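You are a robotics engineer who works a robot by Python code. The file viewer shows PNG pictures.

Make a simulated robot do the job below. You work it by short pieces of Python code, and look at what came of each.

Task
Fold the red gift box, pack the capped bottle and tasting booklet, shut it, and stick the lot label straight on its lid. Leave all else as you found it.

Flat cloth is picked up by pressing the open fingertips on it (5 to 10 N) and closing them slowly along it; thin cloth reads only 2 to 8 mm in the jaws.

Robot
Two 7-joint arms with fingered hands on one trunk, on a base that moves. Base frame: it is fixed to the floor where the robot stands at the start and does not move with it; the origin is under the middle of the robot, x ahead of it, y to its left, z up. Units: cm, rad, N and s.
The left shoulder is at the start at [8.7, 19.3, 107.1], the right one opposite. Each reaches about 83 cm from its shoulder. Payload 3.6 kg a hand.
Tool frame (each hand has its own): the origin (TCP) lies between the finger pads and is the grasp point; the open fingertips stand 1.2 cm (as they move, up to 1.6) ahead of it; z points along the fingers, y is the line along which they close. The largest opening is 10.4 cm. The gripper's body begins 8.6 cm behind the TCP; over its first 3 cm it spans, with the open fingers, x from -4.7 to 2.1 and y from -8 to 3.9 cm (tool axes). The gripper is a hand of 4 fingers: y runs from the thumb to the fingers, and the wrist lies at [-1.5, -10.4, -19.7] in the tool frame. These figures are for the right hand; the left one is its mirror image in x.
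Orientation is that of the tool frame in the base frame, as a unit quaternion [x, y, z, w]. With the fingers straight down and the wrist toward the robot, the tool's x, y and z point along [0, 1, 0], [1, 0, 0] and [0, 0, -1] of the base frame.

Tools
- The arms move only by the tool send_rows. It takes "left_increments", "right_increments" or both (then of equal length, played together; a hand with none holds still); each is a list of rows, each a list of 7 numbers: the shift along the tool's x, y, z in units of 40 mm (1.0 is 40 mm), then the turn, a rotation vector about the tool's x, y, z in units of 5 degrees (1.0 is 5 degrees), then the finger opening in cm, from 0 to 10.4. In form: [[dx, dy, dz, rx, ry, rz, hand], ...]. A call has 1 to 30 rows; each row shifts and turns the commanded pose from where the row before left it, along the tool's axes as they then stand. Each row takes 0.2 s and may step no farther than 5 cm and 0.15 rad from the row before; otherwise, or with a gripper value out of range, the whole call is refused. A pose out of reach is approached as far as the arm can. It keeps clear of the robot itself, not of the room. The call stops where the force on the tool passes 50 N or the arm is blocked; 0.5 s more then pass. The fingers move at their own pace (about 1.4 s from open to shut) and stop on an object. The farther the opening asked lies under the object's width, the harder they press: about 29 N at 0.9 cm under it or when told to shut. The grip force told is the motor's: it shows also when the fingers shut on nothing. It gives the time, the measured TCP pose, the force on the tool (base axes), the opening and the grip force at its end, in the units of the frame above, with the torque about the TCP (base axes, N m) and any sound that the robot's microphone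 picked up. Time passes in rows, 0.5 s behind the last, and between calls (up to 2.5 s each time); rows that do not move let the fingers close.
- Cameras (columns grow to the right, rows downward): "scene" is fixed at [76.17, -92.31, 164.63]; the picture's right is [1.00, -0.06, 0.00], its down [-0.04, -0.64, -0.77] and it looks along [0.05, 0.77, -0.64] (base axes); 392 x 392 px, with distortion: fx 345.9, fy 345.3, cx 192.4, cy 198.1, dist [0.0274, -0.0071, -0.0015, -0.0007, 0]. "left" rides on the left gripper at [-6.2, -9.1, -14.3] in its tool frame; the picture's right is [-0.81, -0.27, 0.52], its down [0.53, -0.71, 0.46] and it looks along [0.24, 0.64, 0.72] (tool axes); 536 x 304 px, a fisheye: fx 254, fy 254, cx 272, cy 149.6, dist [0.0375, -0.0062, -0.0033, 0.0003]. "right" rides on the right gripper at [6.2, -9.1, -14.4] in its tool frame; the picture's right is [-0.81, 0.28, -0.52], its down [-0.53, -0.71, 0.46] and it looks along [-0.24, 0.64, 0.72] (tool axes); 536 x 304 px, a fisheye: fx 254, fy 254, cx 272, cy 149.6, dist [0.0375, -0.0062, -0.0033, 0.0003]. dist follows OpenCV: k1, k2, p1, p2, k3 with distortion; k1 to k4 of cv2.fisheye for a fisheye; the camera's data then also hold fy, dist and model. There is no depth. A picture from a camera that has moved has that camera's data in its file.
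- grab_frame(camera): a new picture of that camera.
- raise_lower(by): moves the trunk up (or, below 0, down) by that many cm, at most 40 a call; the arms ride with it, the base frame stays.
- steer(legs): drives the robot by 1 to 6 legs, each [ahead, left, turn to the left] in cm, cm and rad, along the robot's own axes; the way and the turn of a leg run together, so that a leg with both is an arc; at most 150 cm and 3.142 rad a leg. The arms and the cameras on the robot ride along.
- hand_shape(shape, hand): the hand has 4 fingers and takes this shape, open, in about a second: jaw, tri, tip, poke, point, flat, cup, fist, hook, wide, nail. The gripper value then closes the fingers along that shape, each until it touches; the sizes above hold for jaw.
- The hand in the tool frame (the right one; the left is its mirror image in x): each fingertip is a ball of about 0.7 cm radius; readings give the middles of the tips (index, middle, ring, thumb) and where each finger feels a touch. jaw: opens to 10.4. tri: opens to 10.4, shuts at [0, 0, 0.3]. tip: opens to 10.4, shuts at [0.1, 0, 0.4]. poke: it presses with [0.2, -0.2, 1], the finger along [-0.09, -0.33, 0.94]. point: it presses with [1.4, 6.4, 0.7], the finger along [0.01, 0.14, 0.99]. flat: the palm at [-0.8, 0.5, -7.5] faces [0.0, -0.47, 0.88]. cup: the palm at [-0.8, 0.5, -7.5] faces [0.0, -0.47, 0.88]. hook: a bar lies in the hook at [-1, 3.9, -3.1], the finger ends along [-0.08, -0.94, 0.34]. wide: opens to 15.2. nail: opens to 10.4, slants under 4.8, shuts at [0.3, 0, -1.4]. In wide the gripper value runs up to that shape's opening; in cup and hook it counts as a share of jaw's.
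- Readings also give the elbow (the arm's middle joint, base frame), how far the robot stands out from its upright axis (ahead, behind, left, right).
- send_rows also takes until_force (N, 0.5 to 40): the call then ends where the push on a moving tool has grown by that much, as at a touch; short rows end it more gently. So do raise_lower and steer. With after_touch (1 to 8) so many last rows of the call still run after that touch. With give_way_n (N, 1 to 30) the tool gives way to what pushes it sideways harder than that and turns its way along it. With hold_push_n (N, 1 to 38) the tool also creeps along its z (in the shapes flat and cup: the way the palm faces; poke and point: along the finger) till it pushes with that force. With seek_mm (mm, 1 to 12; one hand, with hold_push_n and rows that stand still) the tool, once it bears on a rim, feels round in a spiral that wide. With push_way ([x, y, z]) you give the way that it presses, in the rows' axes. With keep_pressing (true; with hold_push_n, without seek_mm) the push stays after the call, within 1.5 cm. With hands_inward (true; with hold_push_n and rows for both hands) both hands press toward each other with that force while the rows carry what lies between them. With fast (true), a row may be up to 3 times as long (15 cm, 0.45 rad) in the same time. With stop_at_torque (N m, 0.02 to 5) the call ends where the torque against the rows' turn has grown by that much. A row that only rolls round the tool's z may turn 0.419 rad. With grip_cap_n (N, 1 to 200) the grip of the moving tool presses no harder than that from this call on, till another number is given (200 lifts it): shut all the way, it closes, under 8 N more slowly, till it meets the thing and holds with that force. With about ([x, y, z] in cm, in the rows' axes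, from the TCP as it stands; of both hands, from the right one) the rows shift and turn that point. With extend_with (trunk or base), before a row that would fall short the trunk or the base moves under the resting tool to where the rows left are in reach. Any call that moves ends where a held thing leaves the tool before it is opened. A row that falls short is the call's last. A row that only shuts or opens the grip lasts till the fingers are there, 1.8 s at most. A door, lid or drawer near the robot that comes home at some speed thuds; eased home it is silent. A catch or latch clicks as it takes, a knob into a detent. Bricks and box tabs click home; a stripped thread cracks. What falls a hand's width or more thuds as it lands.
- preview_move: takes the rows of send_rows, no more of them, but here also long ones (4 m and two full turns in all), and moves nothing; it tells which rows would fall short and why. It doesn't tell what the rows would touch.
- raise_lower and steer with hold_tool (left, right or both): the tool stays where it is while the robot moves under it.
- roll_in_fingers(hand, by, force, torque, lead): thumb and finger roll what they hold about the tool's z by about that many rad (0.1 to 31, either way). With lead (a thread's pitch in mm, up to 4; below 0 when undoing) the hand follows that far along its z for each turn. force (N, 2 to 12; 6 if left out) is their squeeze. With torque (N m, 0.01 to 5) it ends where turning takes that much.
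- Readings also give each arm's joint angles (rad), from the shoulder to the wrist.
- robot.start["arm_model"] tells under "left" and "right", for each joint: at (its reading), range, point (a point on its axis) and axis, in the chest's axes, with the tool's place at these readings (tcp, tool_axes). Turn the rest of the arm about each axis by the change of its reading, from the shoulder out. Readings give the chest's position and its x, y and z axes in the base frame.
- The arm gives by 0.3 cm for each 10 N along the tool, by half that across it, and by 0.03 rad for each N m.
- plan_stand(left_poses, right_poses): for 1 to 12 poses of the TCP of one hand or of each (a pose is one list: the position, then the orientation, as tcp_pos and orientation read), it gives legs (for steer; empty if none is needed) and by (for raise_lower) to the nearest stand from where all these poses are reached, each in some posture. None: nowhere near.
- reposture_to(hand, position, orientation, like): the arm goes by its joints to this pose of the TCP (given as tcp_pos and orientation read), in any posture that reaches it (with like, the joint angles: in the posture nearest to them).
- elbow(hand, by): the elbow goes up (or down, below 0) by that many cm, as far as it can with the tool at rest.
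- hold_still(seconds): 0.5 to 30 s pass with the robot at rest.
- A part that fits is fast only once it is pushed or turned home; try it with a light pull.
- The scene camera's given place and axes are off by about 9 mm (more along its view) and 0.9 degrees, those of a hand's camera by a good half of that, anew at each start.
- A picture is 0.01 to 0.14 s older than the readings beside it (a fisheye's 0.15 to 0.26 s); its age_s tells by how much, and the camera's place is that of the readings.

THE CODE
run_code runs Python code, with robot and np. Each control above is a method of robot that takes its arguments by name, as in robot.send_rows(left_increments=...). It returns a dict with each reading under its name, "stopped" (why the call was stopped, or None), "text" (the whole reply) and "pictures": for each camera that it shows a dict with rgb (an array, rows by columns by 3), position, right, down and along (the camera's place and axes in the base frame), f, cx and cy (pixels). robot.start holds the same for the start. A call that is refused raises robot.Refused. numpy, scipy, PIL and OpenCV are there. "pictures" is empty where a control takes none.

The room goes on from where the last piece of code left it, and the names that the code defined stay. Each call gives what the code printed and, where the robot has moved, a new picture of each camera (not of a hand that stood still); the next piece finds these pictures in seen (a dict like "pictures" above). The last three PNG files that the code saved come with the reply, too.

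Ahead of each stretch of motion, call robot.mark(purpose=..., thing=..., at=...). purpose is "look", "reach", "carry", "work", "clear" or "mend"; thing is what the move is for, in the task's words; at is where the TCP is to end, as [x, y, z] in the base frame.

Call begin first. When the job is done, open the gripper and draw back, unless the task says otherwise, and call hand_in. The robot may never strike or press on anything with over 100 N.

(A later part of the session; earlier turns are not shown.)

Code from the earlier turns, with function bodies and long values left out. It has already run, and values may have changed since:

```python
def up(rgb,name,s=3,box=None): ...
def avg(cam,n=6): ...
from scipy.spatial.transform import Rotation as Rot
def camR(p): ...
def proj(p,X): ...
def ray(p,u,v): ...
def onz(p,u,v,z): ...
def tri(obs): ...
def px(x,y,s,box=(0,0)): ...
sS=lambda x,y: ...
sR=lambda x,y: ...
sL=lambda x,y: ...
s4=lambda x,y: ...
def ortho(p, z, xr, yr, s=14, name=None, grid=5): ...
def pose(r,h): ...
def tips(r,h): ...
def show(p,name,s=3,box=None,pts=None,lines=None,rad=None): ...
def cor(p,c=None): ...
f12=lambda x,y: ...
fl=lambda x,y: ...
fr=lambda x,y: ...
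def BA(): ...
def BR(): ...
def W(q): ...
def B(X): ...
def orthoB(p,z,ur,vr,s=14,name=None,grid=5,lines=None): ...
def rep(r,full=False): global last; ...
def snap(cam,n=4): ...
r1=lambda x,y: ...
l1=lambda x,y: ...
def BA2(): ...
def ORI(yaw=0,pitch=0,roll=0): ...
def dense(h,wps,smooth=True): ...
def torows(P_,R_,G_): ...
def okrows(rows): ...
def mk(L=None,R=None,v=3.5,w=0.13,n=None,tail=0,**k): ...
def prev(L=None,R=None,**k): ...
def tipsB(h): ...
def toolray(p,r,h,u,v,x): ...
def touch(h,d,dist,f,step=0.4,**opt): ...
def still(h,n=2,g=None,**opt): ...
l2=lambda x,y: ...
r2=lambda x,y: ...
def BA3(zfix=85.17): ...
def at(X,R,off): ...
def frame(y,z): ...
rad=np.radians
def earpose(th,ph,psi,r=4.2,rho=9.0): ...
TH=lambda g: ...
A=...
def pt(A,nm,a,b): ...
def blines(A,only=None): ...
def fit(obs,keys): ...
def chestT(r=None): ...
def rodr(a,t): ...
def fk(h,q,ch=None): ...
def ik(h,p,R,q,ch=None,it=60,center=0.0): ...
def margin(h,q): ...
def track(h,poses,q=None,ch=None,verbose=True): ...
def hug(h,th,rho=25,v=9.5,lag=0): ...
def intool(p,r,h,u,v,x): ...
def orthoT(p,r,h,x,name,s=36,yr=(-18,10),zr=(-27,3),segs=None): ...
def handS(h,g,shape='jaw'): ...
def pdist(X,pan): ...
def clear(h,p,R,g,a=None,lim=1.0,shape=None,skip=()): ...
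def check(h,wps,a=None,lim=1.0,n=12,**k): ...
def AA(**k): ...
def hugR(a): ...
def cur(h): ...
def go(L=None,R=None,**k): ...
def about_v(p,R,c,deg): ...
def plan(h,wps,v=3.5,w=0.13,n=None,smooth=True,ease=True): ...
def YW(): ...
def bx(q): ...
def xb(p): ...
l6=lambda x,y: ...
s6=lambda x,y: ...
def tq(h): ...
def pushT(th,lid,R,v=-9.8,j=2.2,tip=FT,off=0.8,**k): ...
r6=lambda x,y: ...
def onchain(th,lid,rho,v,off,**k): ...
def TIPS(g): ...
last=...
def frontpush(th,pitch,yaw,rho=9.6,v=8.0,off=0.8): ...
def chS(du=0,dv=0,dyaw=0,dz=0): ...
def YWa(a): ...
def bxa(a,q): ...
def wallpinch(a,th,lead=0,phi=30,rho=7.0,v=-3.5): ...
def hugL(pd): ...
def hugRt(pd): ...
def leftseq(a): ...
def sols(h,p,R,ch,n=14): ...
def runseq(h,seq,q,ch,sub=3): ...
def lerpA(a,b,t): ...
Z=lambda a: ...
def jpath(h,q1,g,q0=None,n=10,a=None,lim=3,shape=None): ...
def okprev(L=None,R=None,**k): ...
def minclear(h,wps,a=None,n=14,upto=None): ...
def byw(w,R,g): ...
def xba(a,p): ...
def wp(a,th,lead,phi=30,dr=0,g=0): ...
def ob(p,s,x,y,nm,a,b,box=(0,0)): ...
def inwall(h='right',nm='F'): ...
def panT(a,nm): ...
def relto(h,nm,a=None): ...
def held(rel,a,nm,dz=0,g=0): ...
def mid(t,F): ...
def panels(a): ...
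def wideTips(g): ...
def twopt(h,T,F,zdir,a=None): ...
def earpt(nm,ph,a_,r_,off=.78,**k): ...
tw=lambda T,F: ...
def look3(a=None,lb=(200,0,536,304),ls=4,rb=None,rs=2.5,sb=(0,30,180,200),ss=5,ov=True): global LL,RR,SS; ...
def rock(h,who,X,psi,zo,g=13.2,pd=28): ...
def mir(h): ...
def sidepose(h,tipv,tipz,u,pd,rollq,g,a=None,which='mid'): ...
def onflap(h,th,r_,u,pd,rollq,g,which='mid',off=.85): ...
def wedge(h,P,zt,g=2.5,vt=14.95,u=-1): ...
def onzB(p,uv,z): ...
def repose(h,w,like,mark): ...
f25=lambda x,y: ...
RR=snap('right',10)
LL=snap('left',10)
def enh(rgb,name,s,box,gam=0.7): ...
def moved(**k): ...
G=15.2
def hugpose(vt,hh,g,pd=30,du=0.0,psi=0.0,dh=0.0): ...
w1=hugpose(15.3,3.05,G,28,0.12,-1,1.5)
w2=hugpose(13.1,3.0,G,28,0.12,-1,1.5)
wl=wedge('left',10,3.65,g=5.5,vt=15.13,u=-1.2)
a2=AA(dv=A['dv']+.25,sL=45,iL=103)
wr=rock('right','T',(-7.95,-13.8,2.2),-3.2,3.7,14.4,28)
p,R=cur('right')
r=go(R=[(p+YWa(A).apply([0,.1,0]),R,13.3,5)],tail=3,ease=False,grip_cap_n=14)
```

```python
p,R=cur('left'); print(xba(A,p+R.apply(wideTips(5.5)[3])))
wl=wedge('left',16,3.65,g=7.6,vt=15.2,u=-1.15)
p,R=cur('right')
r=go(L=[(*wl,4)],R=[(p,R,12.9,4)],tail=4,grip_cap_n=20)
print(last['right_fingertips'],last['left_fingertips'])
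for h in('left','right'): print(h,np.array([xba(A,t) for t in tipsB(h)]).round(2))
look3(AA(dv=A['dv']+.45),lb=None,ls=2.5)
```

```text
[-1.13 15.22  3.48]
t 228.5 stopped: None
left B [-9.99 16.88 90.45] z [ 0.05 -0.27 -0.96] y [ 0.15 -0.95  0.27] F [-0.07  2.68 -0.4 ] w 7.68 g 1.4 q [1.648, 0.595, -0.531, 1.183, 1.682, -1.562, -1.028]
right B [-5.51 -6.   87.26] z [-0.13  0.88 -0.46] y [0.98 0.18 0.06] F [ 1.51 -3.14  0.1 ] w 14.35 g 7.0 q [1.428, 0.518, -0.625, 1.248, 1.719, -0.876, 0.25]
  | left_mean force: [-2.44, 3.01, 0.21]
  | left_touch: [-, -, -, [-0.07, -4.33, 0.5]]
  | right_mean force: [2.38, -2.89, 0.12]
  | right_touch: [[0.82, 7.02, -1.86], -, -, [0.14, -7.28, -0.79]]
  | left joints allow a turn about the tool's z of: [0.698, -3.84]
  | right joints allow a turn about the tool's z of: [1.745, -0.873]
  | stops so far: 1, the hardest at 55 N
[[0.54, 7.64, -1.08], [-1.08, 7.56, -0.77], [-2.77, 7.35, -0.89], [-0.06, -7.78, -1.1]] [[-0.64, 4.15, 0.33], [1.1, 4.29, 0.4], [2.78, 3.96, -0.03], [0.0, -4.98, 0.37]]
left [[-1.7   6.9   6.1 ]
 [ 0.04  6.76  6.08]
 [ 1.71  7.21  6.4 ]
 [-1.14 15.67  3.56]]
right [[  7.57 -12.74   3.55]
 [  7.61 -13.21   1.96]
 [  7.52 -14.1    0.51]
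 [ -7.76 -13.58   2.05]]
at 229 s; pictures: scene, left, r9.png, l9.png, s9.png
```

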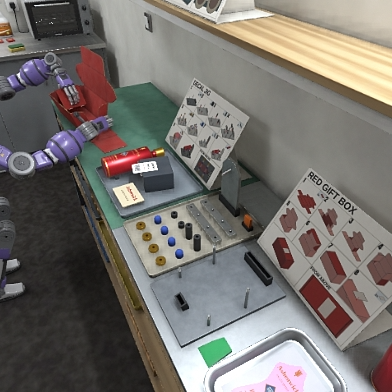

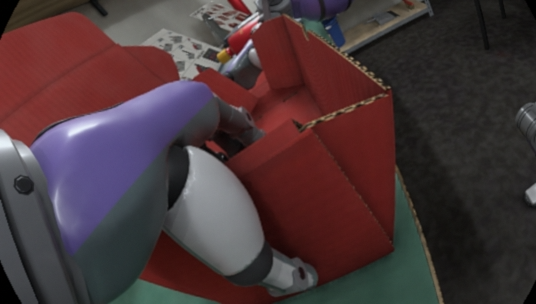

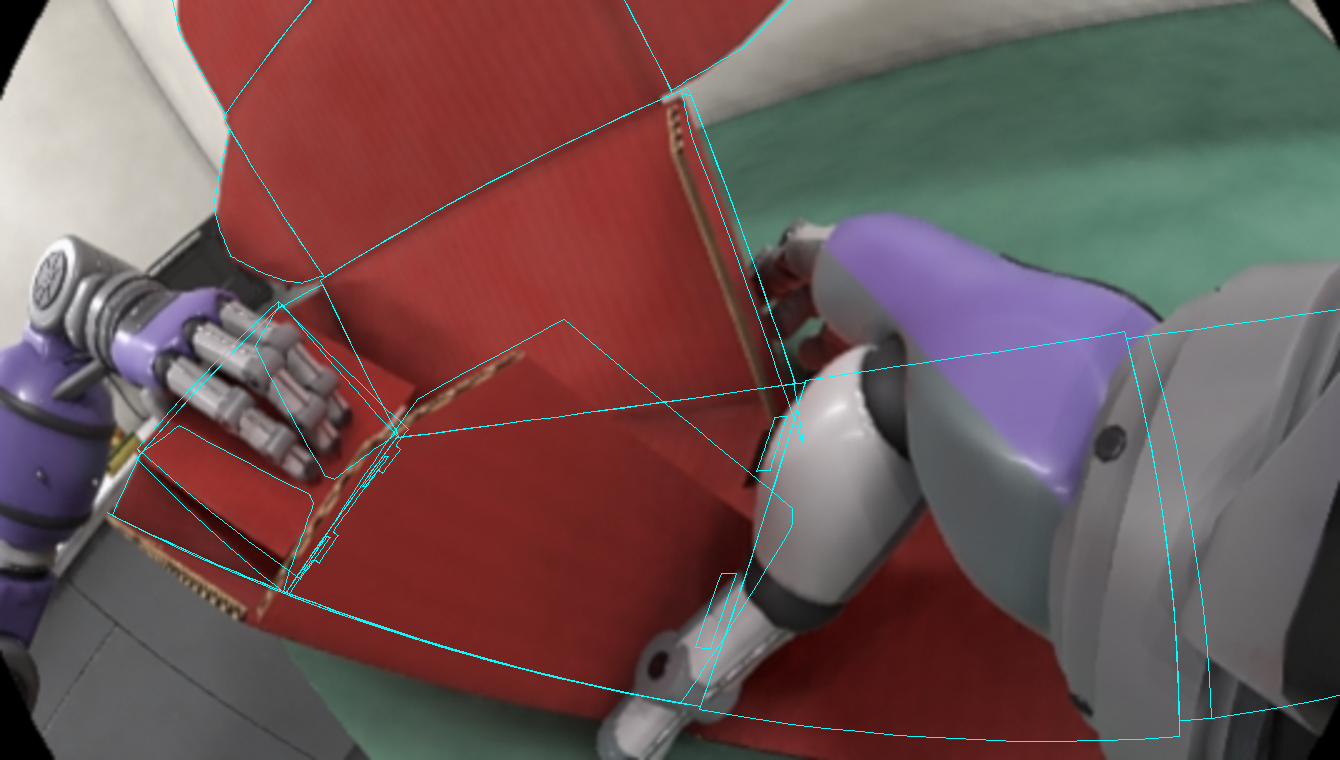

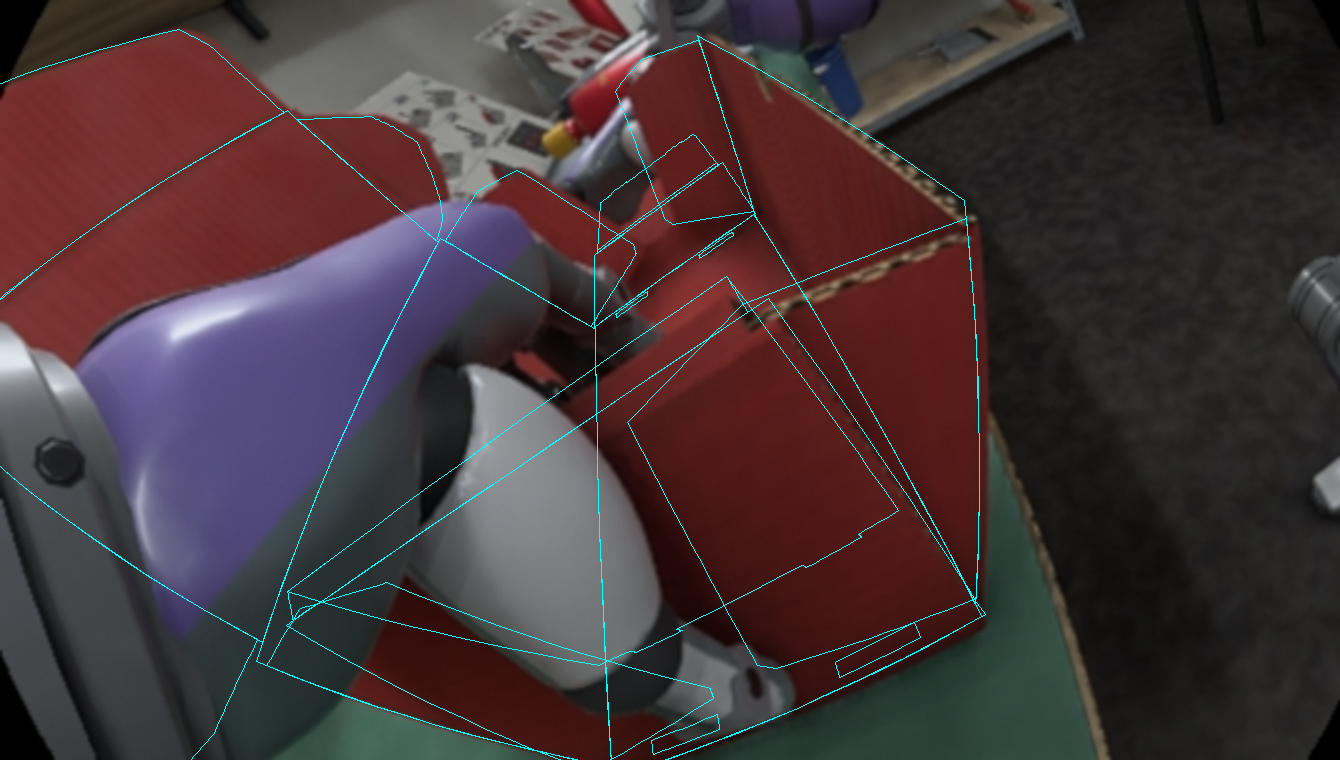

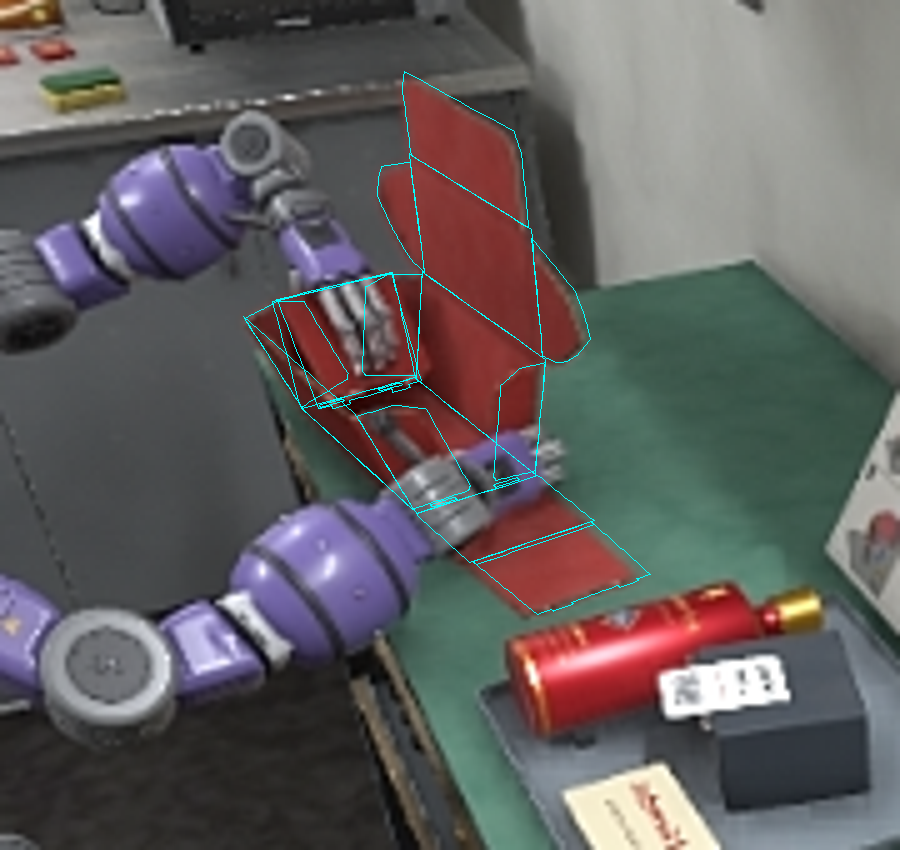

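```python
show(cor(RR),'a.png',s=5,box=(30,130,310,304)); show(cor(RR),'b.png',s=6,box=(220,20,380,220)); show(cor(LL),'c.png',s=4,box=(200,0,420,304))
print(last['text'])
```

```text
time_s: 228.5
left_tcp_pos: [24.57, 80.36, 90.45]
left_orientation: [0.947, 0.29, 0.042, 0.132]
left_force: [-1.2, 2.4, -0.4]
left_mean force: [-2.44, 3.01, 0.21]
left_torque: [-0.04, -0.02, -0.03]
left_width: 7.68
left_grasp_force: 1.4
left_shape: wide
left_fingertips: [[-0.64, 4.15, 0.33], [1.1, 4.29, 0.4], [2.78, 3.96, -0.03], [0.0, -4.98, 0.37]]
left_touch: [-, -, -, [-0.07, -4.33, 0.5]]
left_joint angles: [1.648, 0.595, -0.531, 1.183, 1.682, -1.562, -1.028]
left_elbow: [-8.62, 85.09, 96.63]
right_tcp_pos: [38.34, 61.55, 87.26]
right_orientation: [0.376, 0.767, 0.262, -0.45]
right_force: [2.7, -2.2, 0.1]
right_mean force: [2.38, -2.89, 0.12]
right_torque: [0.05, 0.06, -0.02]
right_width: 14.35
right_grasp_force: 7.0
right_shape: wide
right_fingertips: [[0.54, 7.64, -1.08], [-1.08, 7.56, -0.77], [-2.77, 7.35, -0.89], [-0.06, -7.78, -1.1]]
right_touch: [[0.82, 7.02, -1.86], -, -, [0.14, -7.28, -0.79]]
right_joint angles: [1.428, 0.518, -0.625, 1.248, 1.719, -0.876, 0.25]
right_elbow: [18.05, 22.14, 90.63]
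left joints allow a turn about the tool's z of: [0.698, -3.84]
right joints allow a turn about the tool's z of: [1.745, -0.873]
trunk travel left (down, up): [-30.5, 23.1]
robot x, y, heading: [-23.98, 39.51, 0.433]
stands out: [75.3, 28.3, 43.8, 40.8]
chest position: [-17.48, 42.26, 108.53]
chest axes: [[0.754, 0.3448, -0.5591], [-0.4159, 0.9094, 0.0], [0.5085, 0.2325, 0.8291]]
stops so far: 1, the hardest at 55 N
at 229 s; pictures: a.png, b.png, c.png
```

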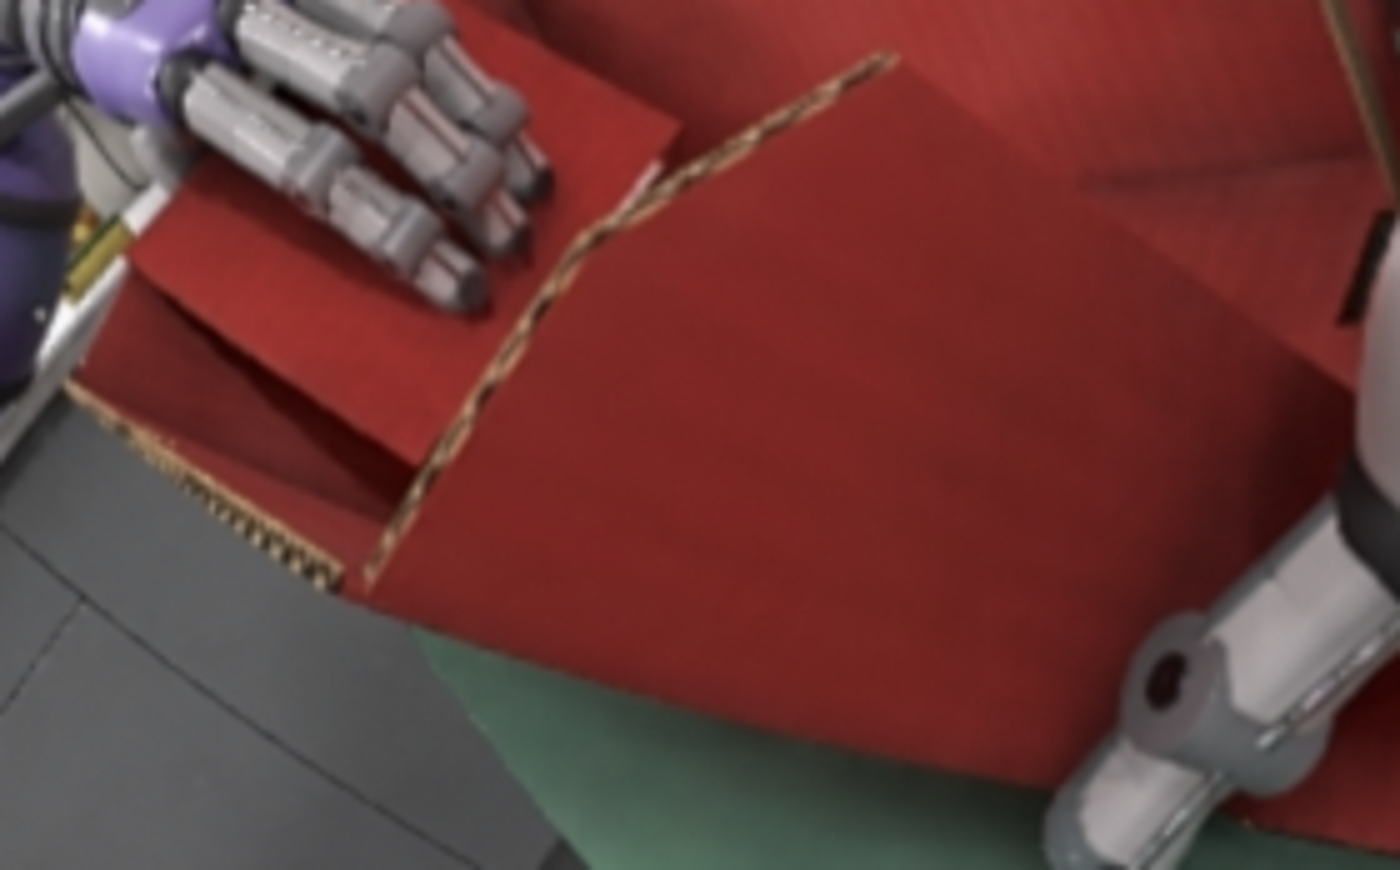

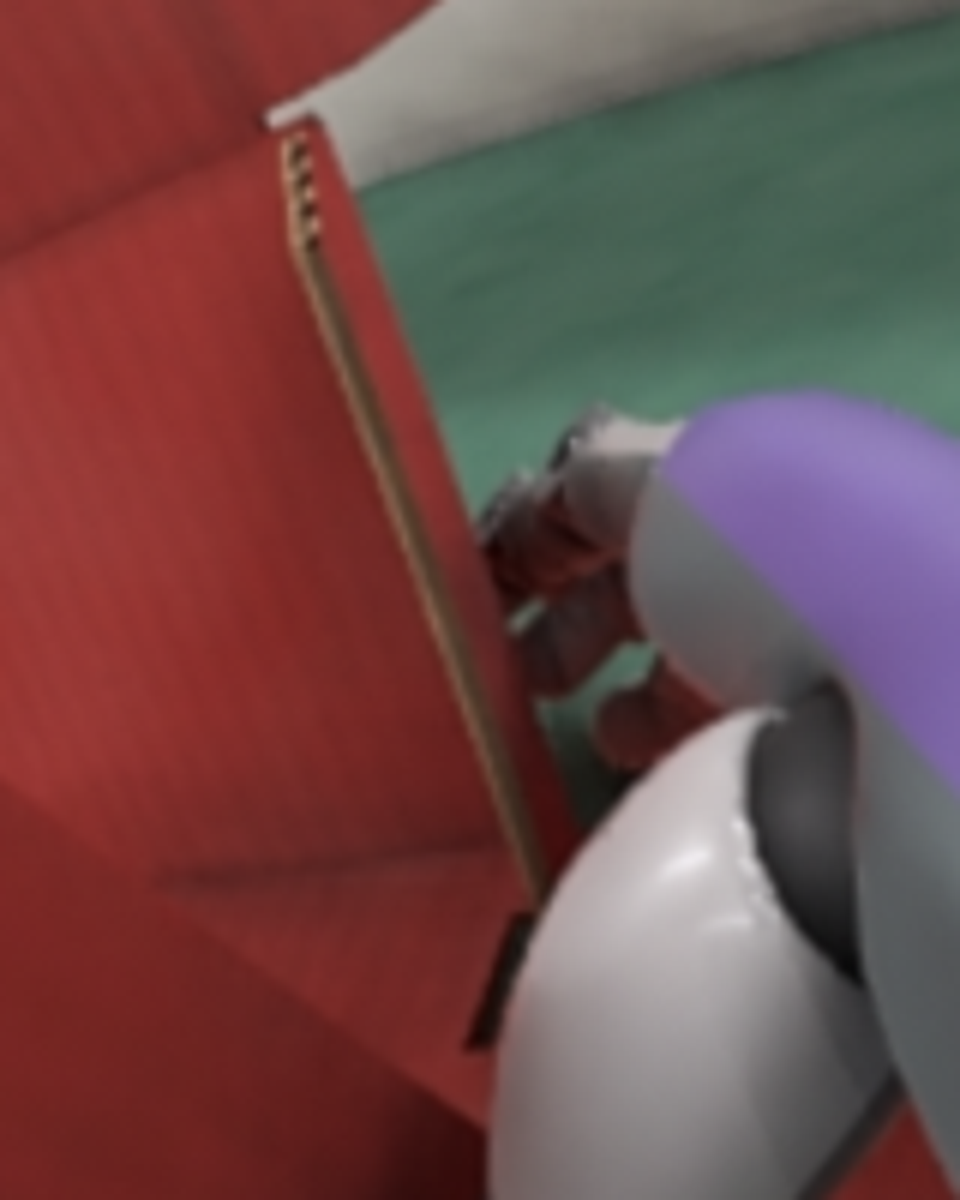

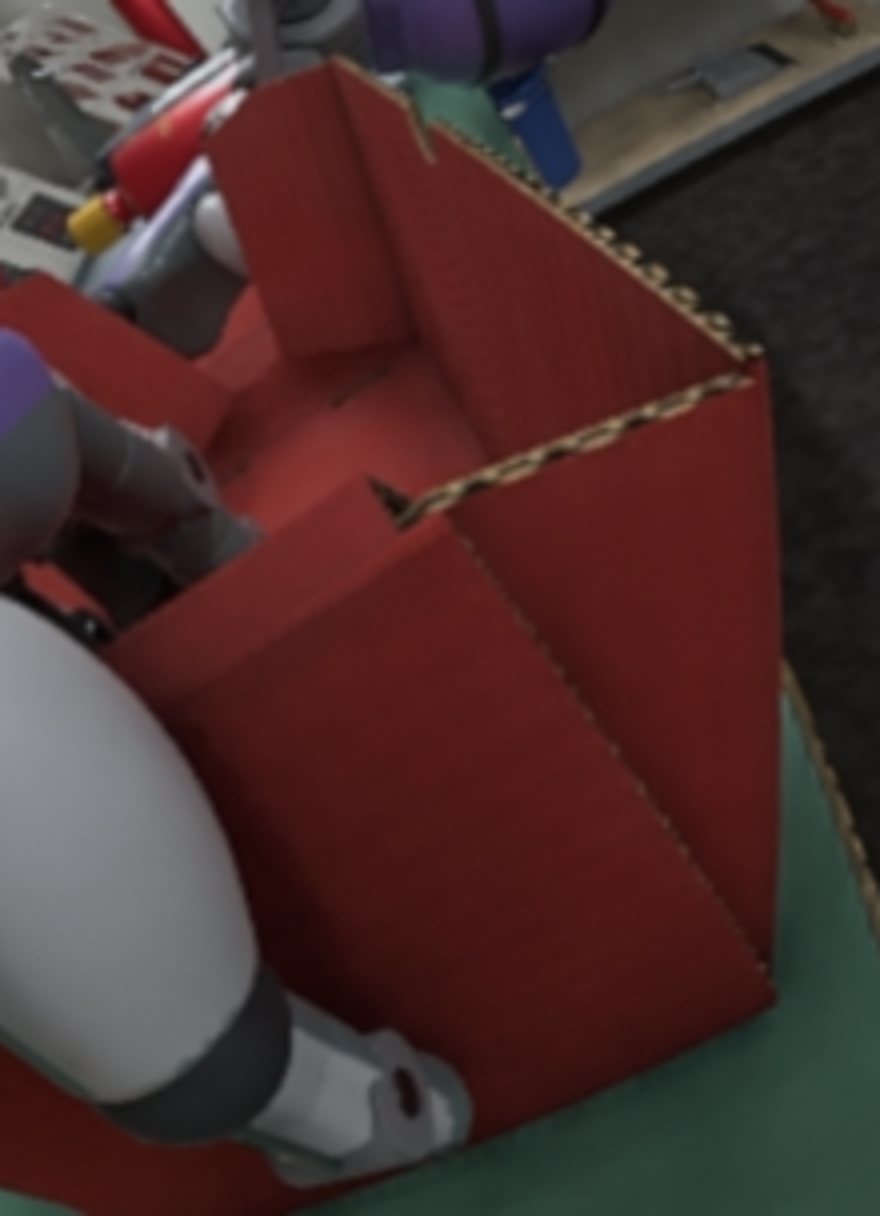

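```python
ba=(30,130);bb=(220,20);bc=(200,0)
obs=[ob(RR,5,335,585,'F',-13.8,11.35,ba),ob(RR,5,68,385,'F',13.8,11.35,ba),ob(RR,5,585,240,'FR',10.9,3.6,ba),ob(RR,5,893,60,'FR',9.55,5.9,ba),ob(RR,5,1245,825,'base',-14.2,-6.3,ba),
ob(RR,6,315,115,'B',-13.8,11.35,bb),ob(RR,6,265,120,'B',-13.18,11.35,bb),ob(RR,6,303,250,'BR',9.55,5.9,bb),ob(RR,6,478,1048,'base',-13.62,2.0,bb),
ob(LL,4,755,352,'F',13.8,11.35,bc),ob(LL,4,775,1000,'oL',-6.3,0,bc),ob(LL,4,445,515,'oL',-6.3,11.45,bc),ob(LL,4,338,58,'F',-13.8,11.35,bc),
ob(RR,5,682,125,'iL',5.55,11.05,ba)]
A['sL']=42
fit(obs,['du','dv','yaw','F','Bk','FR','BR','oL','iL'])
p,R=cur('right')
for t in last['right_touch']:
    if t: print('touch',xba(A,p+R.apply(t)).round(2))
for h in('left','right'): print(h,np.array([xba(A,t) for t in tipsB(h)]).round(2))
show(cor(RR),'r9.png',s=2.5,lines=blines(A))
```

```text
{'du': -7.71, 'dv': 6.79, 'yaw': 6.62, 'F': 73.57, 'Bk': 74.46, 'FR': 64.85, 'BR': 67.51, 'oL': 89.98, 'iL': 93.62} res [-3.4  1.2 -0.3 -2.9  1.6 -3.   0.2 -0.1 -8.8 -0.7 -0.2 -0.9  2.   0.8  0.2  0.5  1.5  1.4  0.6 -1.   2.1  1.7 -1.2  0.2 -0.8 -3.2 -0.6  0.1]
touch [  7.69 -13.78   4.12]
touch [ -6.53 -14.06   2.13]
left [[-1.58  6.18  6.1 ]
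 [ 0.17  6.1   6.08]
 [ 1.83  6.6   6.4 ]
 [-1.29 14.97  3.56]]
right [[  8.31 -13.17   3.55]
 [  8.36 -13.63   1.96]
 [  8.3  -14.52   0.51]
 [ -7.   -14.48   2.05]]
at 229 s; pictures: r9.png
```

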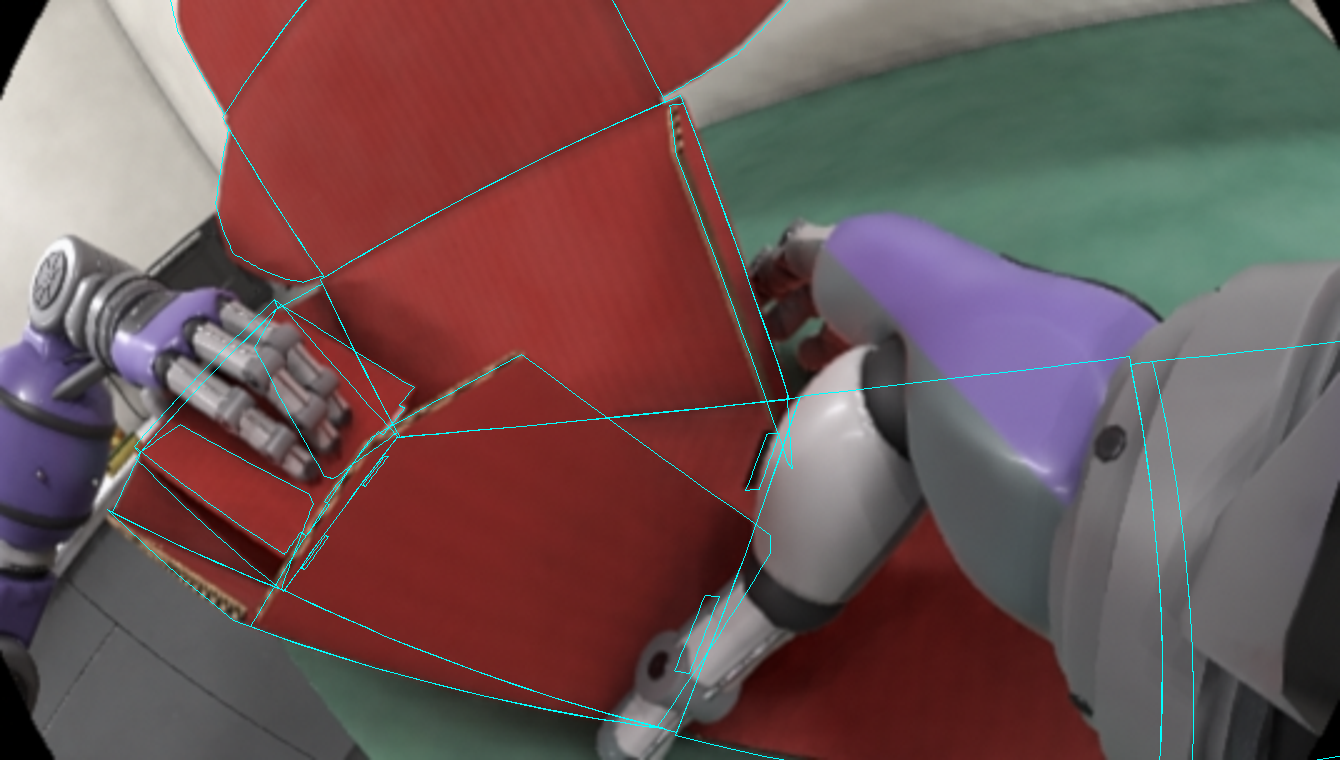

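```python
def Rhug(psi,pd,phi,a=None):
    R0=frame([1,0,0],[0,1,0])
    return YWa(a or A)*Rot.from_euler('z',-psi,degrees=True)*Rot.from_euler('x',-pd,degrees=True)*Rot.from_euler('y',-phi,degrees=True)*R0
def ringpt(g,s):
    nm,X,r_=handS('right',g,'wide'); i=[k for k,n in enumerate(nm) if n=='ringtip']; a_,b_=X[i[0]],X[i[-1]]
    t=wideTips(g)[2]; return t+(a_-b_)/np.linalg.norm(a_-b_)*s
def earhold(Bk,psi,pd=12,phi=25,g=13.6,r_=2.2,s=1.3,lift=0,a=None,dv=0,du=0):
    a=dict(a or A); a['Bk']=Bk; o,b,e,_=panels(a)['BR']; C=o+(11.05-.15*r_/3.6+.72)*b+r_*e+np.array([0,0,lift])+YWa(a).apply([du,dv,0])
    R=Rhug(psi,pd,phi,a); return (at(C,R,ringpt(g,s)),R,g)
print(xba(A,[0,0,0])*0,Rhug(0,12,25).as_matrix().round(2))
q=last['right_joint angles']
for Bk,F,psi,lift in((74.5,73.5,-10,1.5),(74.5,73.5,-10,0),(82,73.5,-10,0),(90,73.5,-8,0),(90,73.5,-3,0),(90,76,2,0),(90,82,7,0),(90,86,12,0),(90,89,17,0),(90,90,22,0)):
    w=earhold(Bk,psi,lift=lift); a=AA(Bk=Bk,F=F); q,e=ik('right',w[0],w[1],q,center=.1,it=60)
    tp=np.array([xba(A,w[0]+w[1].apply(t)) for t in wideTips(13.6)])
    print(Bk,F,psi,'ring',tp[2].round(1),'thumb',tp[3].round(1),'e %.2f m %.2f'%(e,margin('right',q)),clear('right',*w,a,.6))
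print(q)
a=AA(Bk=90,F=90); p,R=cur('left'); print(clear('left',p,R,7.6,a,1.5))
```

```text
[ 0. -0. -0.] [[-0.44  0.89 -0.11]
 [ 0.14  0.19  0.97]
 [ 0.89  0.41 -0.21]]
74.5 73.5 -10 ring [  7.7 -13.4  13.3] thumb [ -6.8 -16.5   9.5] e 0.00 m 0.68 {}
74.5 73.5 -10 ring [  7.7 -13.4  11.8] thumb [ -6.8 -16.5   8. ] e 0.00 m 0.64 {'BR:ringtip': -0.1}
82 73.5 -10 ring [  6.2 -13.4  11.9] thumb [ -8.3 -16.5   8.1] e 0.00 m 0.66 {'BR:ringtip': -0.1}
90 73.5 -8 ring [  4.6 -13.4  11.7] thumb [-10.  -16.    7.9] e 0.00 m 0.67 {'BR:ringtip': -0.1}
90 73.5 -3 ring [  4.7 -13.4  11.7] thumb [-10.1 -14.8   7.9] e 0.00 m 0.67 {'BR:ringtip': -0.1, 'lid:ringtip': 0.6, 'dR:ringtip': 0.6}
90 76 2 ring [  4.8 -13.5  11.7] thumb [-10.  -13.6   7.9] e 0.00 m 0.67 {'F:thumbtip': 0.6, 'FR:thumbtip': 0.6, 'B:ringtip': 0.6, 'BR:ringtip': -0.1, 'lid:ringtip': 0.5, 'dR:ringtip': 0.5}
90 82 7 ring [  4.9 -13.6  11.7] thumb [ -9.9 -12.3   7.9] e 0.00 m 0.68 {'B:ringtip': 0.5, 'BR:ringtip': -0.1, 'lid:ringtip': 0.4, 'dR:ringtip': 0.4}
90 86 12 ring [  5.  -13.6  11.7] thumb [ -9.6 -11.1   7.9] e 0.00 m 0.70 {'B:ringtip': 0.4, 'BR:ringtip': -0.1, 'lid:ringtip': 0.3, 'dR:ringtip': 0.3}
90 89 17 ring [  5.1 -13.7  11.7] thumb [-9.3 -9.9  7.9] e 0.00 m 0.73 {'F:thumb': 0.3, 'FR:thumb': 0.3, 'B:ringtip': 0.3, 'BR:ringtip': -0.1, 'lid:ringtip': 0.3, 'lid:middletip': 0.5, 'dR:ringtip': 0.2, 'dR:middletip': 0.5}
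90 90 22 ring [  5.1 -13.8  11.7] thumb [-8.8 -8.8  7.9] e 0.00 m 0.74 {'F:thumb': 0.2, 'FR:thumb': 0.2, 'B:ringtip': 0.2, 'BR:ringtip': -0.1, 'lid:ringtip': 0.3, 'lid:middletip': 0.3, 'dR:ringtip': 0.1, 'dR:middletip': 0.4}
[ 1.05  0.35 -0.28  1.78  1.2  -0.55  0.51]
{'FL:thumbtip': -0.0, 'FL:thumb': 0.1, 'BL:thumb': 0.9, 'BL:thumbtip': 1.0, 'dL:flange': 0.9, 'oL:thumbtip': -0.4, 'oL:thumb': -0.3, 'oL:palm': 1.4, 'sL:thumb': -0.3, 'sL:palm': 0.9, 'iL:thumb': 0.1, 'iL:middletip': 0.7, 'iL:indextip': 0.8, 'iL:palm': 0.9, 'iL:ringtip': 1.0}
at 229 s; pictures: none, as the robot has not moved
```

```python
def Fang(w,Bk=90):
    nm,X,r_=handS('right',w[2],'wide'); X=w[0]+w[1].apply(X); out=None
    for F in np.arange(66,100,.5):
        d=pdist(X,panels(AA(Bk=Bk,F=F))['F'])-r_
        if F>66 or True:
            # need all spheres outside the wall
            loc=np.array([xba(A,x) for x in X]); side=(-(loc[:,0]+6.2)*np.sin(rad(F))-loc[:,2]*np.cos(rad(F)))
            bad=(d<0.1)|((side<0)&(loc[:,1]>-13.8)&(loc[:,2]<11)&np.array([n.startswith('thumb') for n in nm]))
            if not bad.any():
                i=d.argmin(); return F,nm[i],xba(A,X[i]).round(1)
    return None
for g in(12.4,13.0,13.6):
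  for phi in(25,35,42):
    print(g,phi,[ (psi,)+tuple(Fang(earhold(90,psi,phi=phi,g=g,r_=2.4))[:1]) for psi in(0,5,10,15,20,25)], xba(A,(lambda w:w[0]+w[1].apply(wideTips(g)[3]))(earhold(90,10,phi=phi,g=g,r_=2.4))).round(1))
```

```text
12.4 25 [(0, np.float64(76.0)), (5, np.float64(79.5)), (10, np.float64(83.0)), (15, np.float64(86.5)), (20, np.float64(89.5)), (25, np.float64(91.5))] [ -8.9 -11.7   8.4]
12.4 35 [(0, np.float64(75.0)), (5, np.float64(80.0)), (10, np.float64(84.0)), (15, np.float64(87.5)), (20, np.float64(89.5)), (25, np.float64(93.0))] [ -8.3 -12.3   6.2]
12.4 42 [(0, np.float64(66.0)), (5, np.float64(83.0)), (10, np.float64(87.0)), (15, np.float64(90.5)), (20, np.float64(92.5)), (25, np.float64(95.5))] [ -7.6 -12.7   4.7]
13.0 25 [(0, np.float64(72.5)), (5, np.float64(76.5)), (10, np.float64(81.0)), (15, np.float64(84.5)), (20, np.float64(89.0)), (25, np.float64(90.0))] [ -9.4 -11.7   8.1]
13.0 35 [(0, np.float64(69.0)), (5, np.float64(75.5)), (10, np.float64(81.0)), (15, np.float64(85.0)), (20, np.float64(88.0)), (25, np.float64(92.0))] [ -8.7 -12.3   5.9]
13.0 42 [(0, np.float64(66.0)), (5, np.float64(77.5)), (10, np.float64(82.5)), (15, np.float64(87.5)), (20, np.float64(90.5)), (25, np.float64(94.5))] [ -8.  -12.8   4.4]
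13.6 25 [(0, np.float64(68.5)), (5, np.float64(73.5)), (10, np.float64(79.0)), (15, np.float64(83.0)), (20, np.float64(88.0)), (25, np.float64(89.0))] [ -9.9 -11.7   7.9]
13.6 35 [(0, np.float64(66.0)), (5, np.float64(71.5)), (10, np.float64(78.0)), (15, np.float64(83.0)), (20, np.float64(88.5)), (25, np.float64(91.0))] [ -9.2 -12.3   5.5]
13.6 42 [(0, np.float64(66.0)), (5, np.float64(71.0)), (10, np.float64(77.5)), (15, np.float64(84.5)), (20, np.float64(88.5)), (25, np.float64(94.0))] [ -8.4 -12.8   4. ]
at 229 s; pictures: none, as the robot has not moved
```

```python
GH=13.2
p,R=cur('right'); V_=YWa(A).apply([0,1,0]); U_=YWa(A).apply([1,0,0])
wh=earhold(74.5,-10,g=GH,r_=2.4,lift=1.3)
w1=(p-2.6*V_+[0,0,1.2],R,14.9)
w2=(wh[0]-3.6*V_+[0,0,-3.5]-.2*U_,Rhug(-6,18,17),13.6)
w3=(wh[0]-2.2*V_+[0,0,0.0]-.3*U_,wh[1],GH)
wp=[w1,w2,w3,wh]
check('right',wp,A,.9,n=16); print(okprev(R=wp))
```

```text
0 [-5.51 -6.   87.26] err 0.0 mar 0.91 {'F:thumbtip': -0.3, 'FR:thumbtip': -0.8, 'FR:thumb': 0.1, 'B:indextip': -0.7, 'B:middletip': 0.3, 'BR:indextip': -0.7, 'BR:middletip': 0.3, 'BR:index': 0.7, 'oR:ringtip': 0.8, 'table:ringtip': -0.1}
1 [-5.36 -6.88 87.5 ] err 0.0 mar 0.91 {'F:thumbtip': 0.5, 'FR:thumbtip': 0.3, 'B:indextip': -0.1, 'B:middletip': 0.8, 'BR:indextip': -0.1, 'BR:middletip': 0.8, 'table:ringtip': 0.2}
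2 [-5.26 -7.69 87.84] err 0.0 mar 0.91 {'B:indextip': 0.5, 'BR:indextip': 0.5, 'table:ringtip': 0.7}
3 [-5.21 -8.35 88.26] err 0.0 mar 0.90 {}
4 [-5.23 -8.86 88.77] err 0.0 mar 0.89 {}
5 [-5.32 -9.34 89.46] err 0.0 mar 0.87 {}
6 [-5.49 -9.79 90.3 ] err 0.0 mar 0.86 {}
7 [ -5.68 -10.18  91.23] err 0.0 mar 0.84 {}
8 [ -5.88 -10.5   92.2 ] err 0.0 mar 0.82 {}
9 [ -6.06 -10.71  93.16] err 0.0 mar 0.79 {}
10 [ -6.18 -10.79  94.05] err 0.0 mar 0.75 {}
11 [ -6.27 -10.7   95.03] err 0.0 mar 0.72 {}
12 [ -6.35 -10.44  96.12] err 0.0 mar 0.69 {}
13 [ -6.41 -10.05  97.05] err 0.0 mar 0.66 {}
14 [-6.44 -9.55 97.55] err 0.0 mar 0.63 {}
15 [-6.44 -8.69 97.58] err 0.0 mar 0.64 {}
16 [-6.4  -7.19 97.58] err 0.0 mar 0.64 {'FR:thumbtip': 0.7}
(True, 8, 'every row is in reach')
at 229 s; pictures: scene
```

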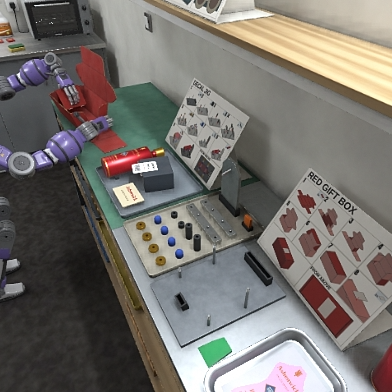

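```python
w4=(wh[0]-1.2*V_-.15*U_,wh[1],GH)
r=go(R=[w1,w2,w4],v=2.2,mark=('mend','red gift box (new hold on the back ear and front wall)','R'),grip_cap_n=200)
for h in('left','right'): print(h,np.array([xba(A,t) for t in tipsB(h)]).round(2))
print(last['right_fingertips'])
look3(A,lb=None,ls=2.5)
```

```text
t 230.4 stopped: stopped in row 7 (left hand): the held thing left the tool; the commanded pose is now the measured one
left B [-10.02  16.55  90.49] z [ 0.04 -0.27 -0.96] y [ 0.14 -0.95  0.27] F [0.49 0.1  0.7 ] w 7.65 g 0.0 q [1.648, 0.595, -0.531, 1.183, 1.682, -1.562, -1.028]
right B [ -6.15 -10.45  93.27] z [-0.19  0.93 -0.33] y [0.93 0.28 0.25] F [0.45 0.01 0.6 ] w 13.67 g 15.9 q [1.459, 0.506, -0.449, 1.089, 2.0, -1.096, -0.087]
  | right_touch: [[0.88, 7.07, 0.15], -, -, -]
  | right joints allow a turn about the tool's z of: [1.92, -0.524]
  | stops so far: 1, the hardest at 55 N
  | stopped in row 7 (left hand): the held thing left the tool; the commanded pose is now the measured one
left [[-1.56  5.49  6.17]
 [ 0.07  5.55  6.13]
 [ 1.67  5.74  6.59]
 [-1.29 14.27  3.67]]
right [[  5.86 -16.47  10.5 ]
 [  6.59 -16.85   8.99]
 [  7.48 -17.7    7.64]
 [ -6.23 -18.38   6.68]]
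[[0.62, 6.74, -0.54], [-1.08, 7.0, -0.47], [-2.81, 7.37, -0.9], [0.06, -6.06, -0.05]]
at 231 s; pictures: scene, right, r9.png, l9.png, s9.png
```

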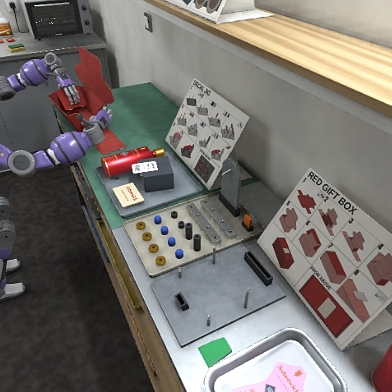

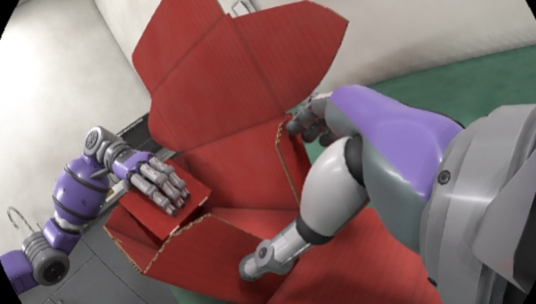

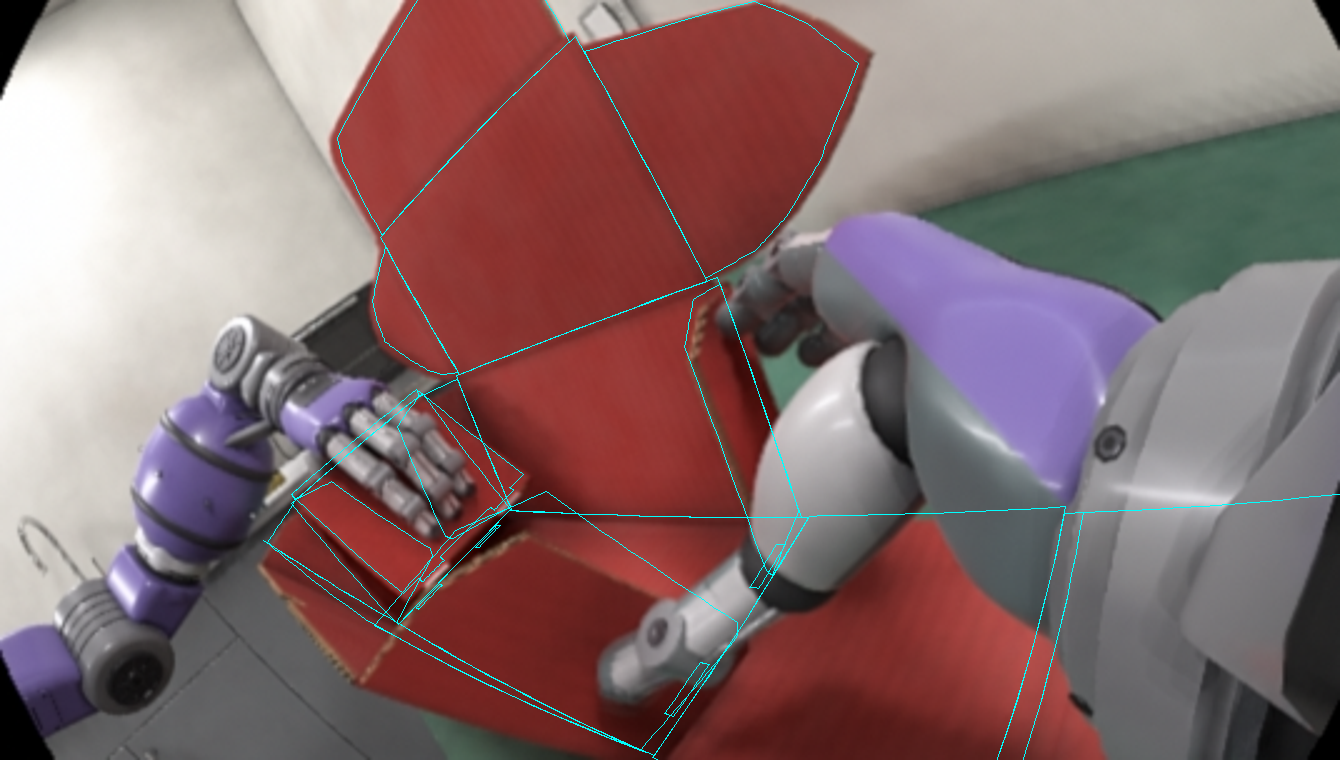

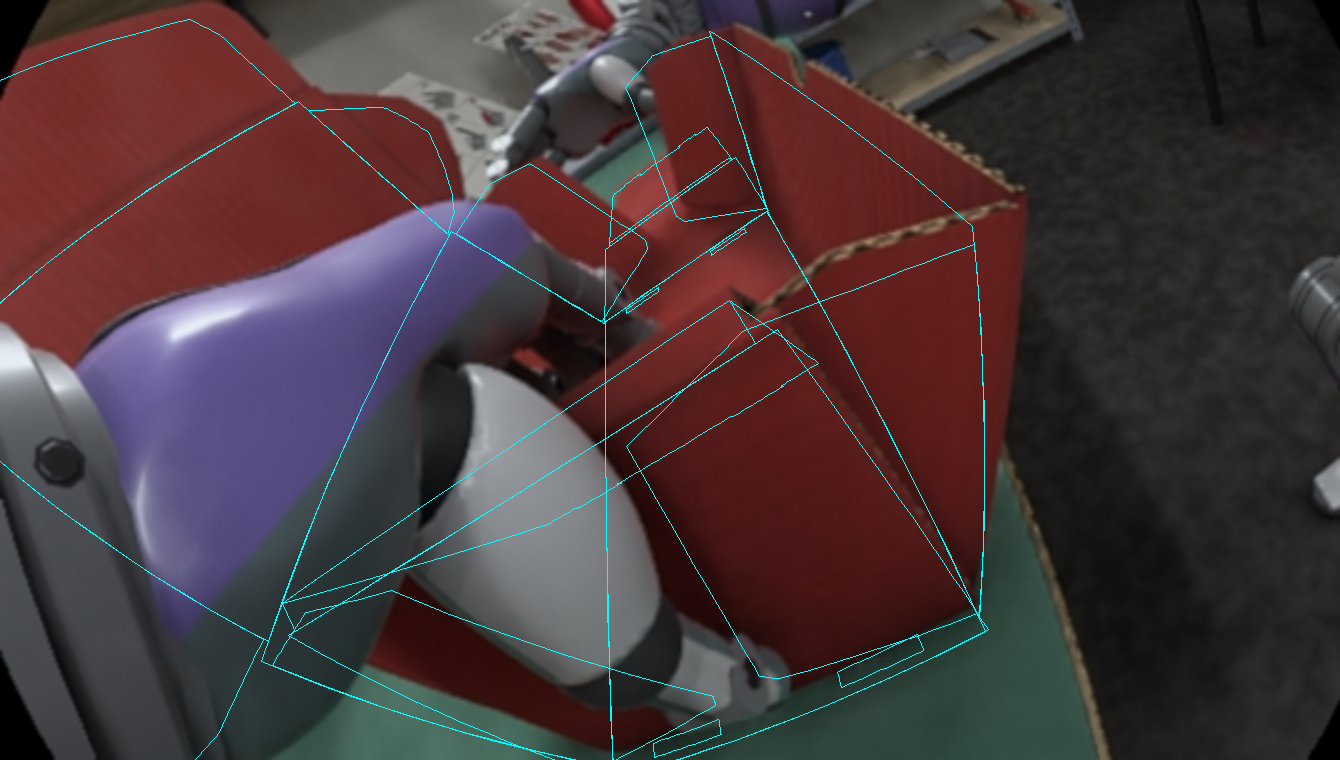

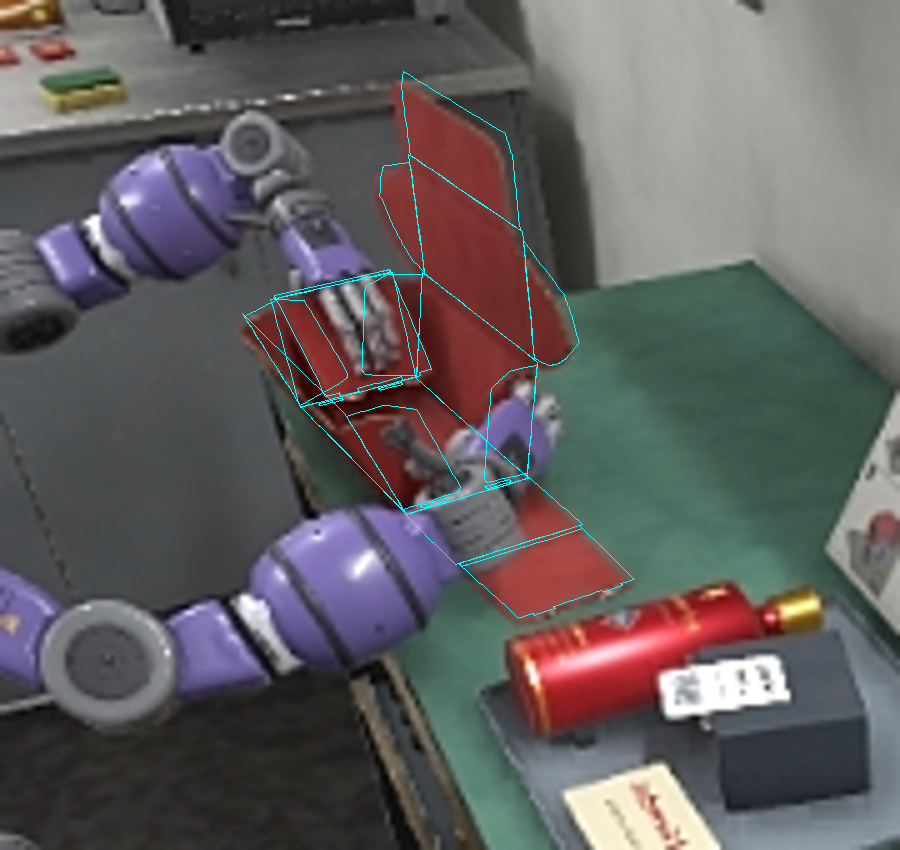

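```python
show(cor(RR),'a.png',s=5,box=(80,170,340,304)); show(cor(RR),'b.png',s=5,box=(130,0,380,190)); show(cor(LL),'c.png',s=4,box=(200,0,440,304))
```

```text
at 231 s; pictures: a.png, b.png, c.png
```

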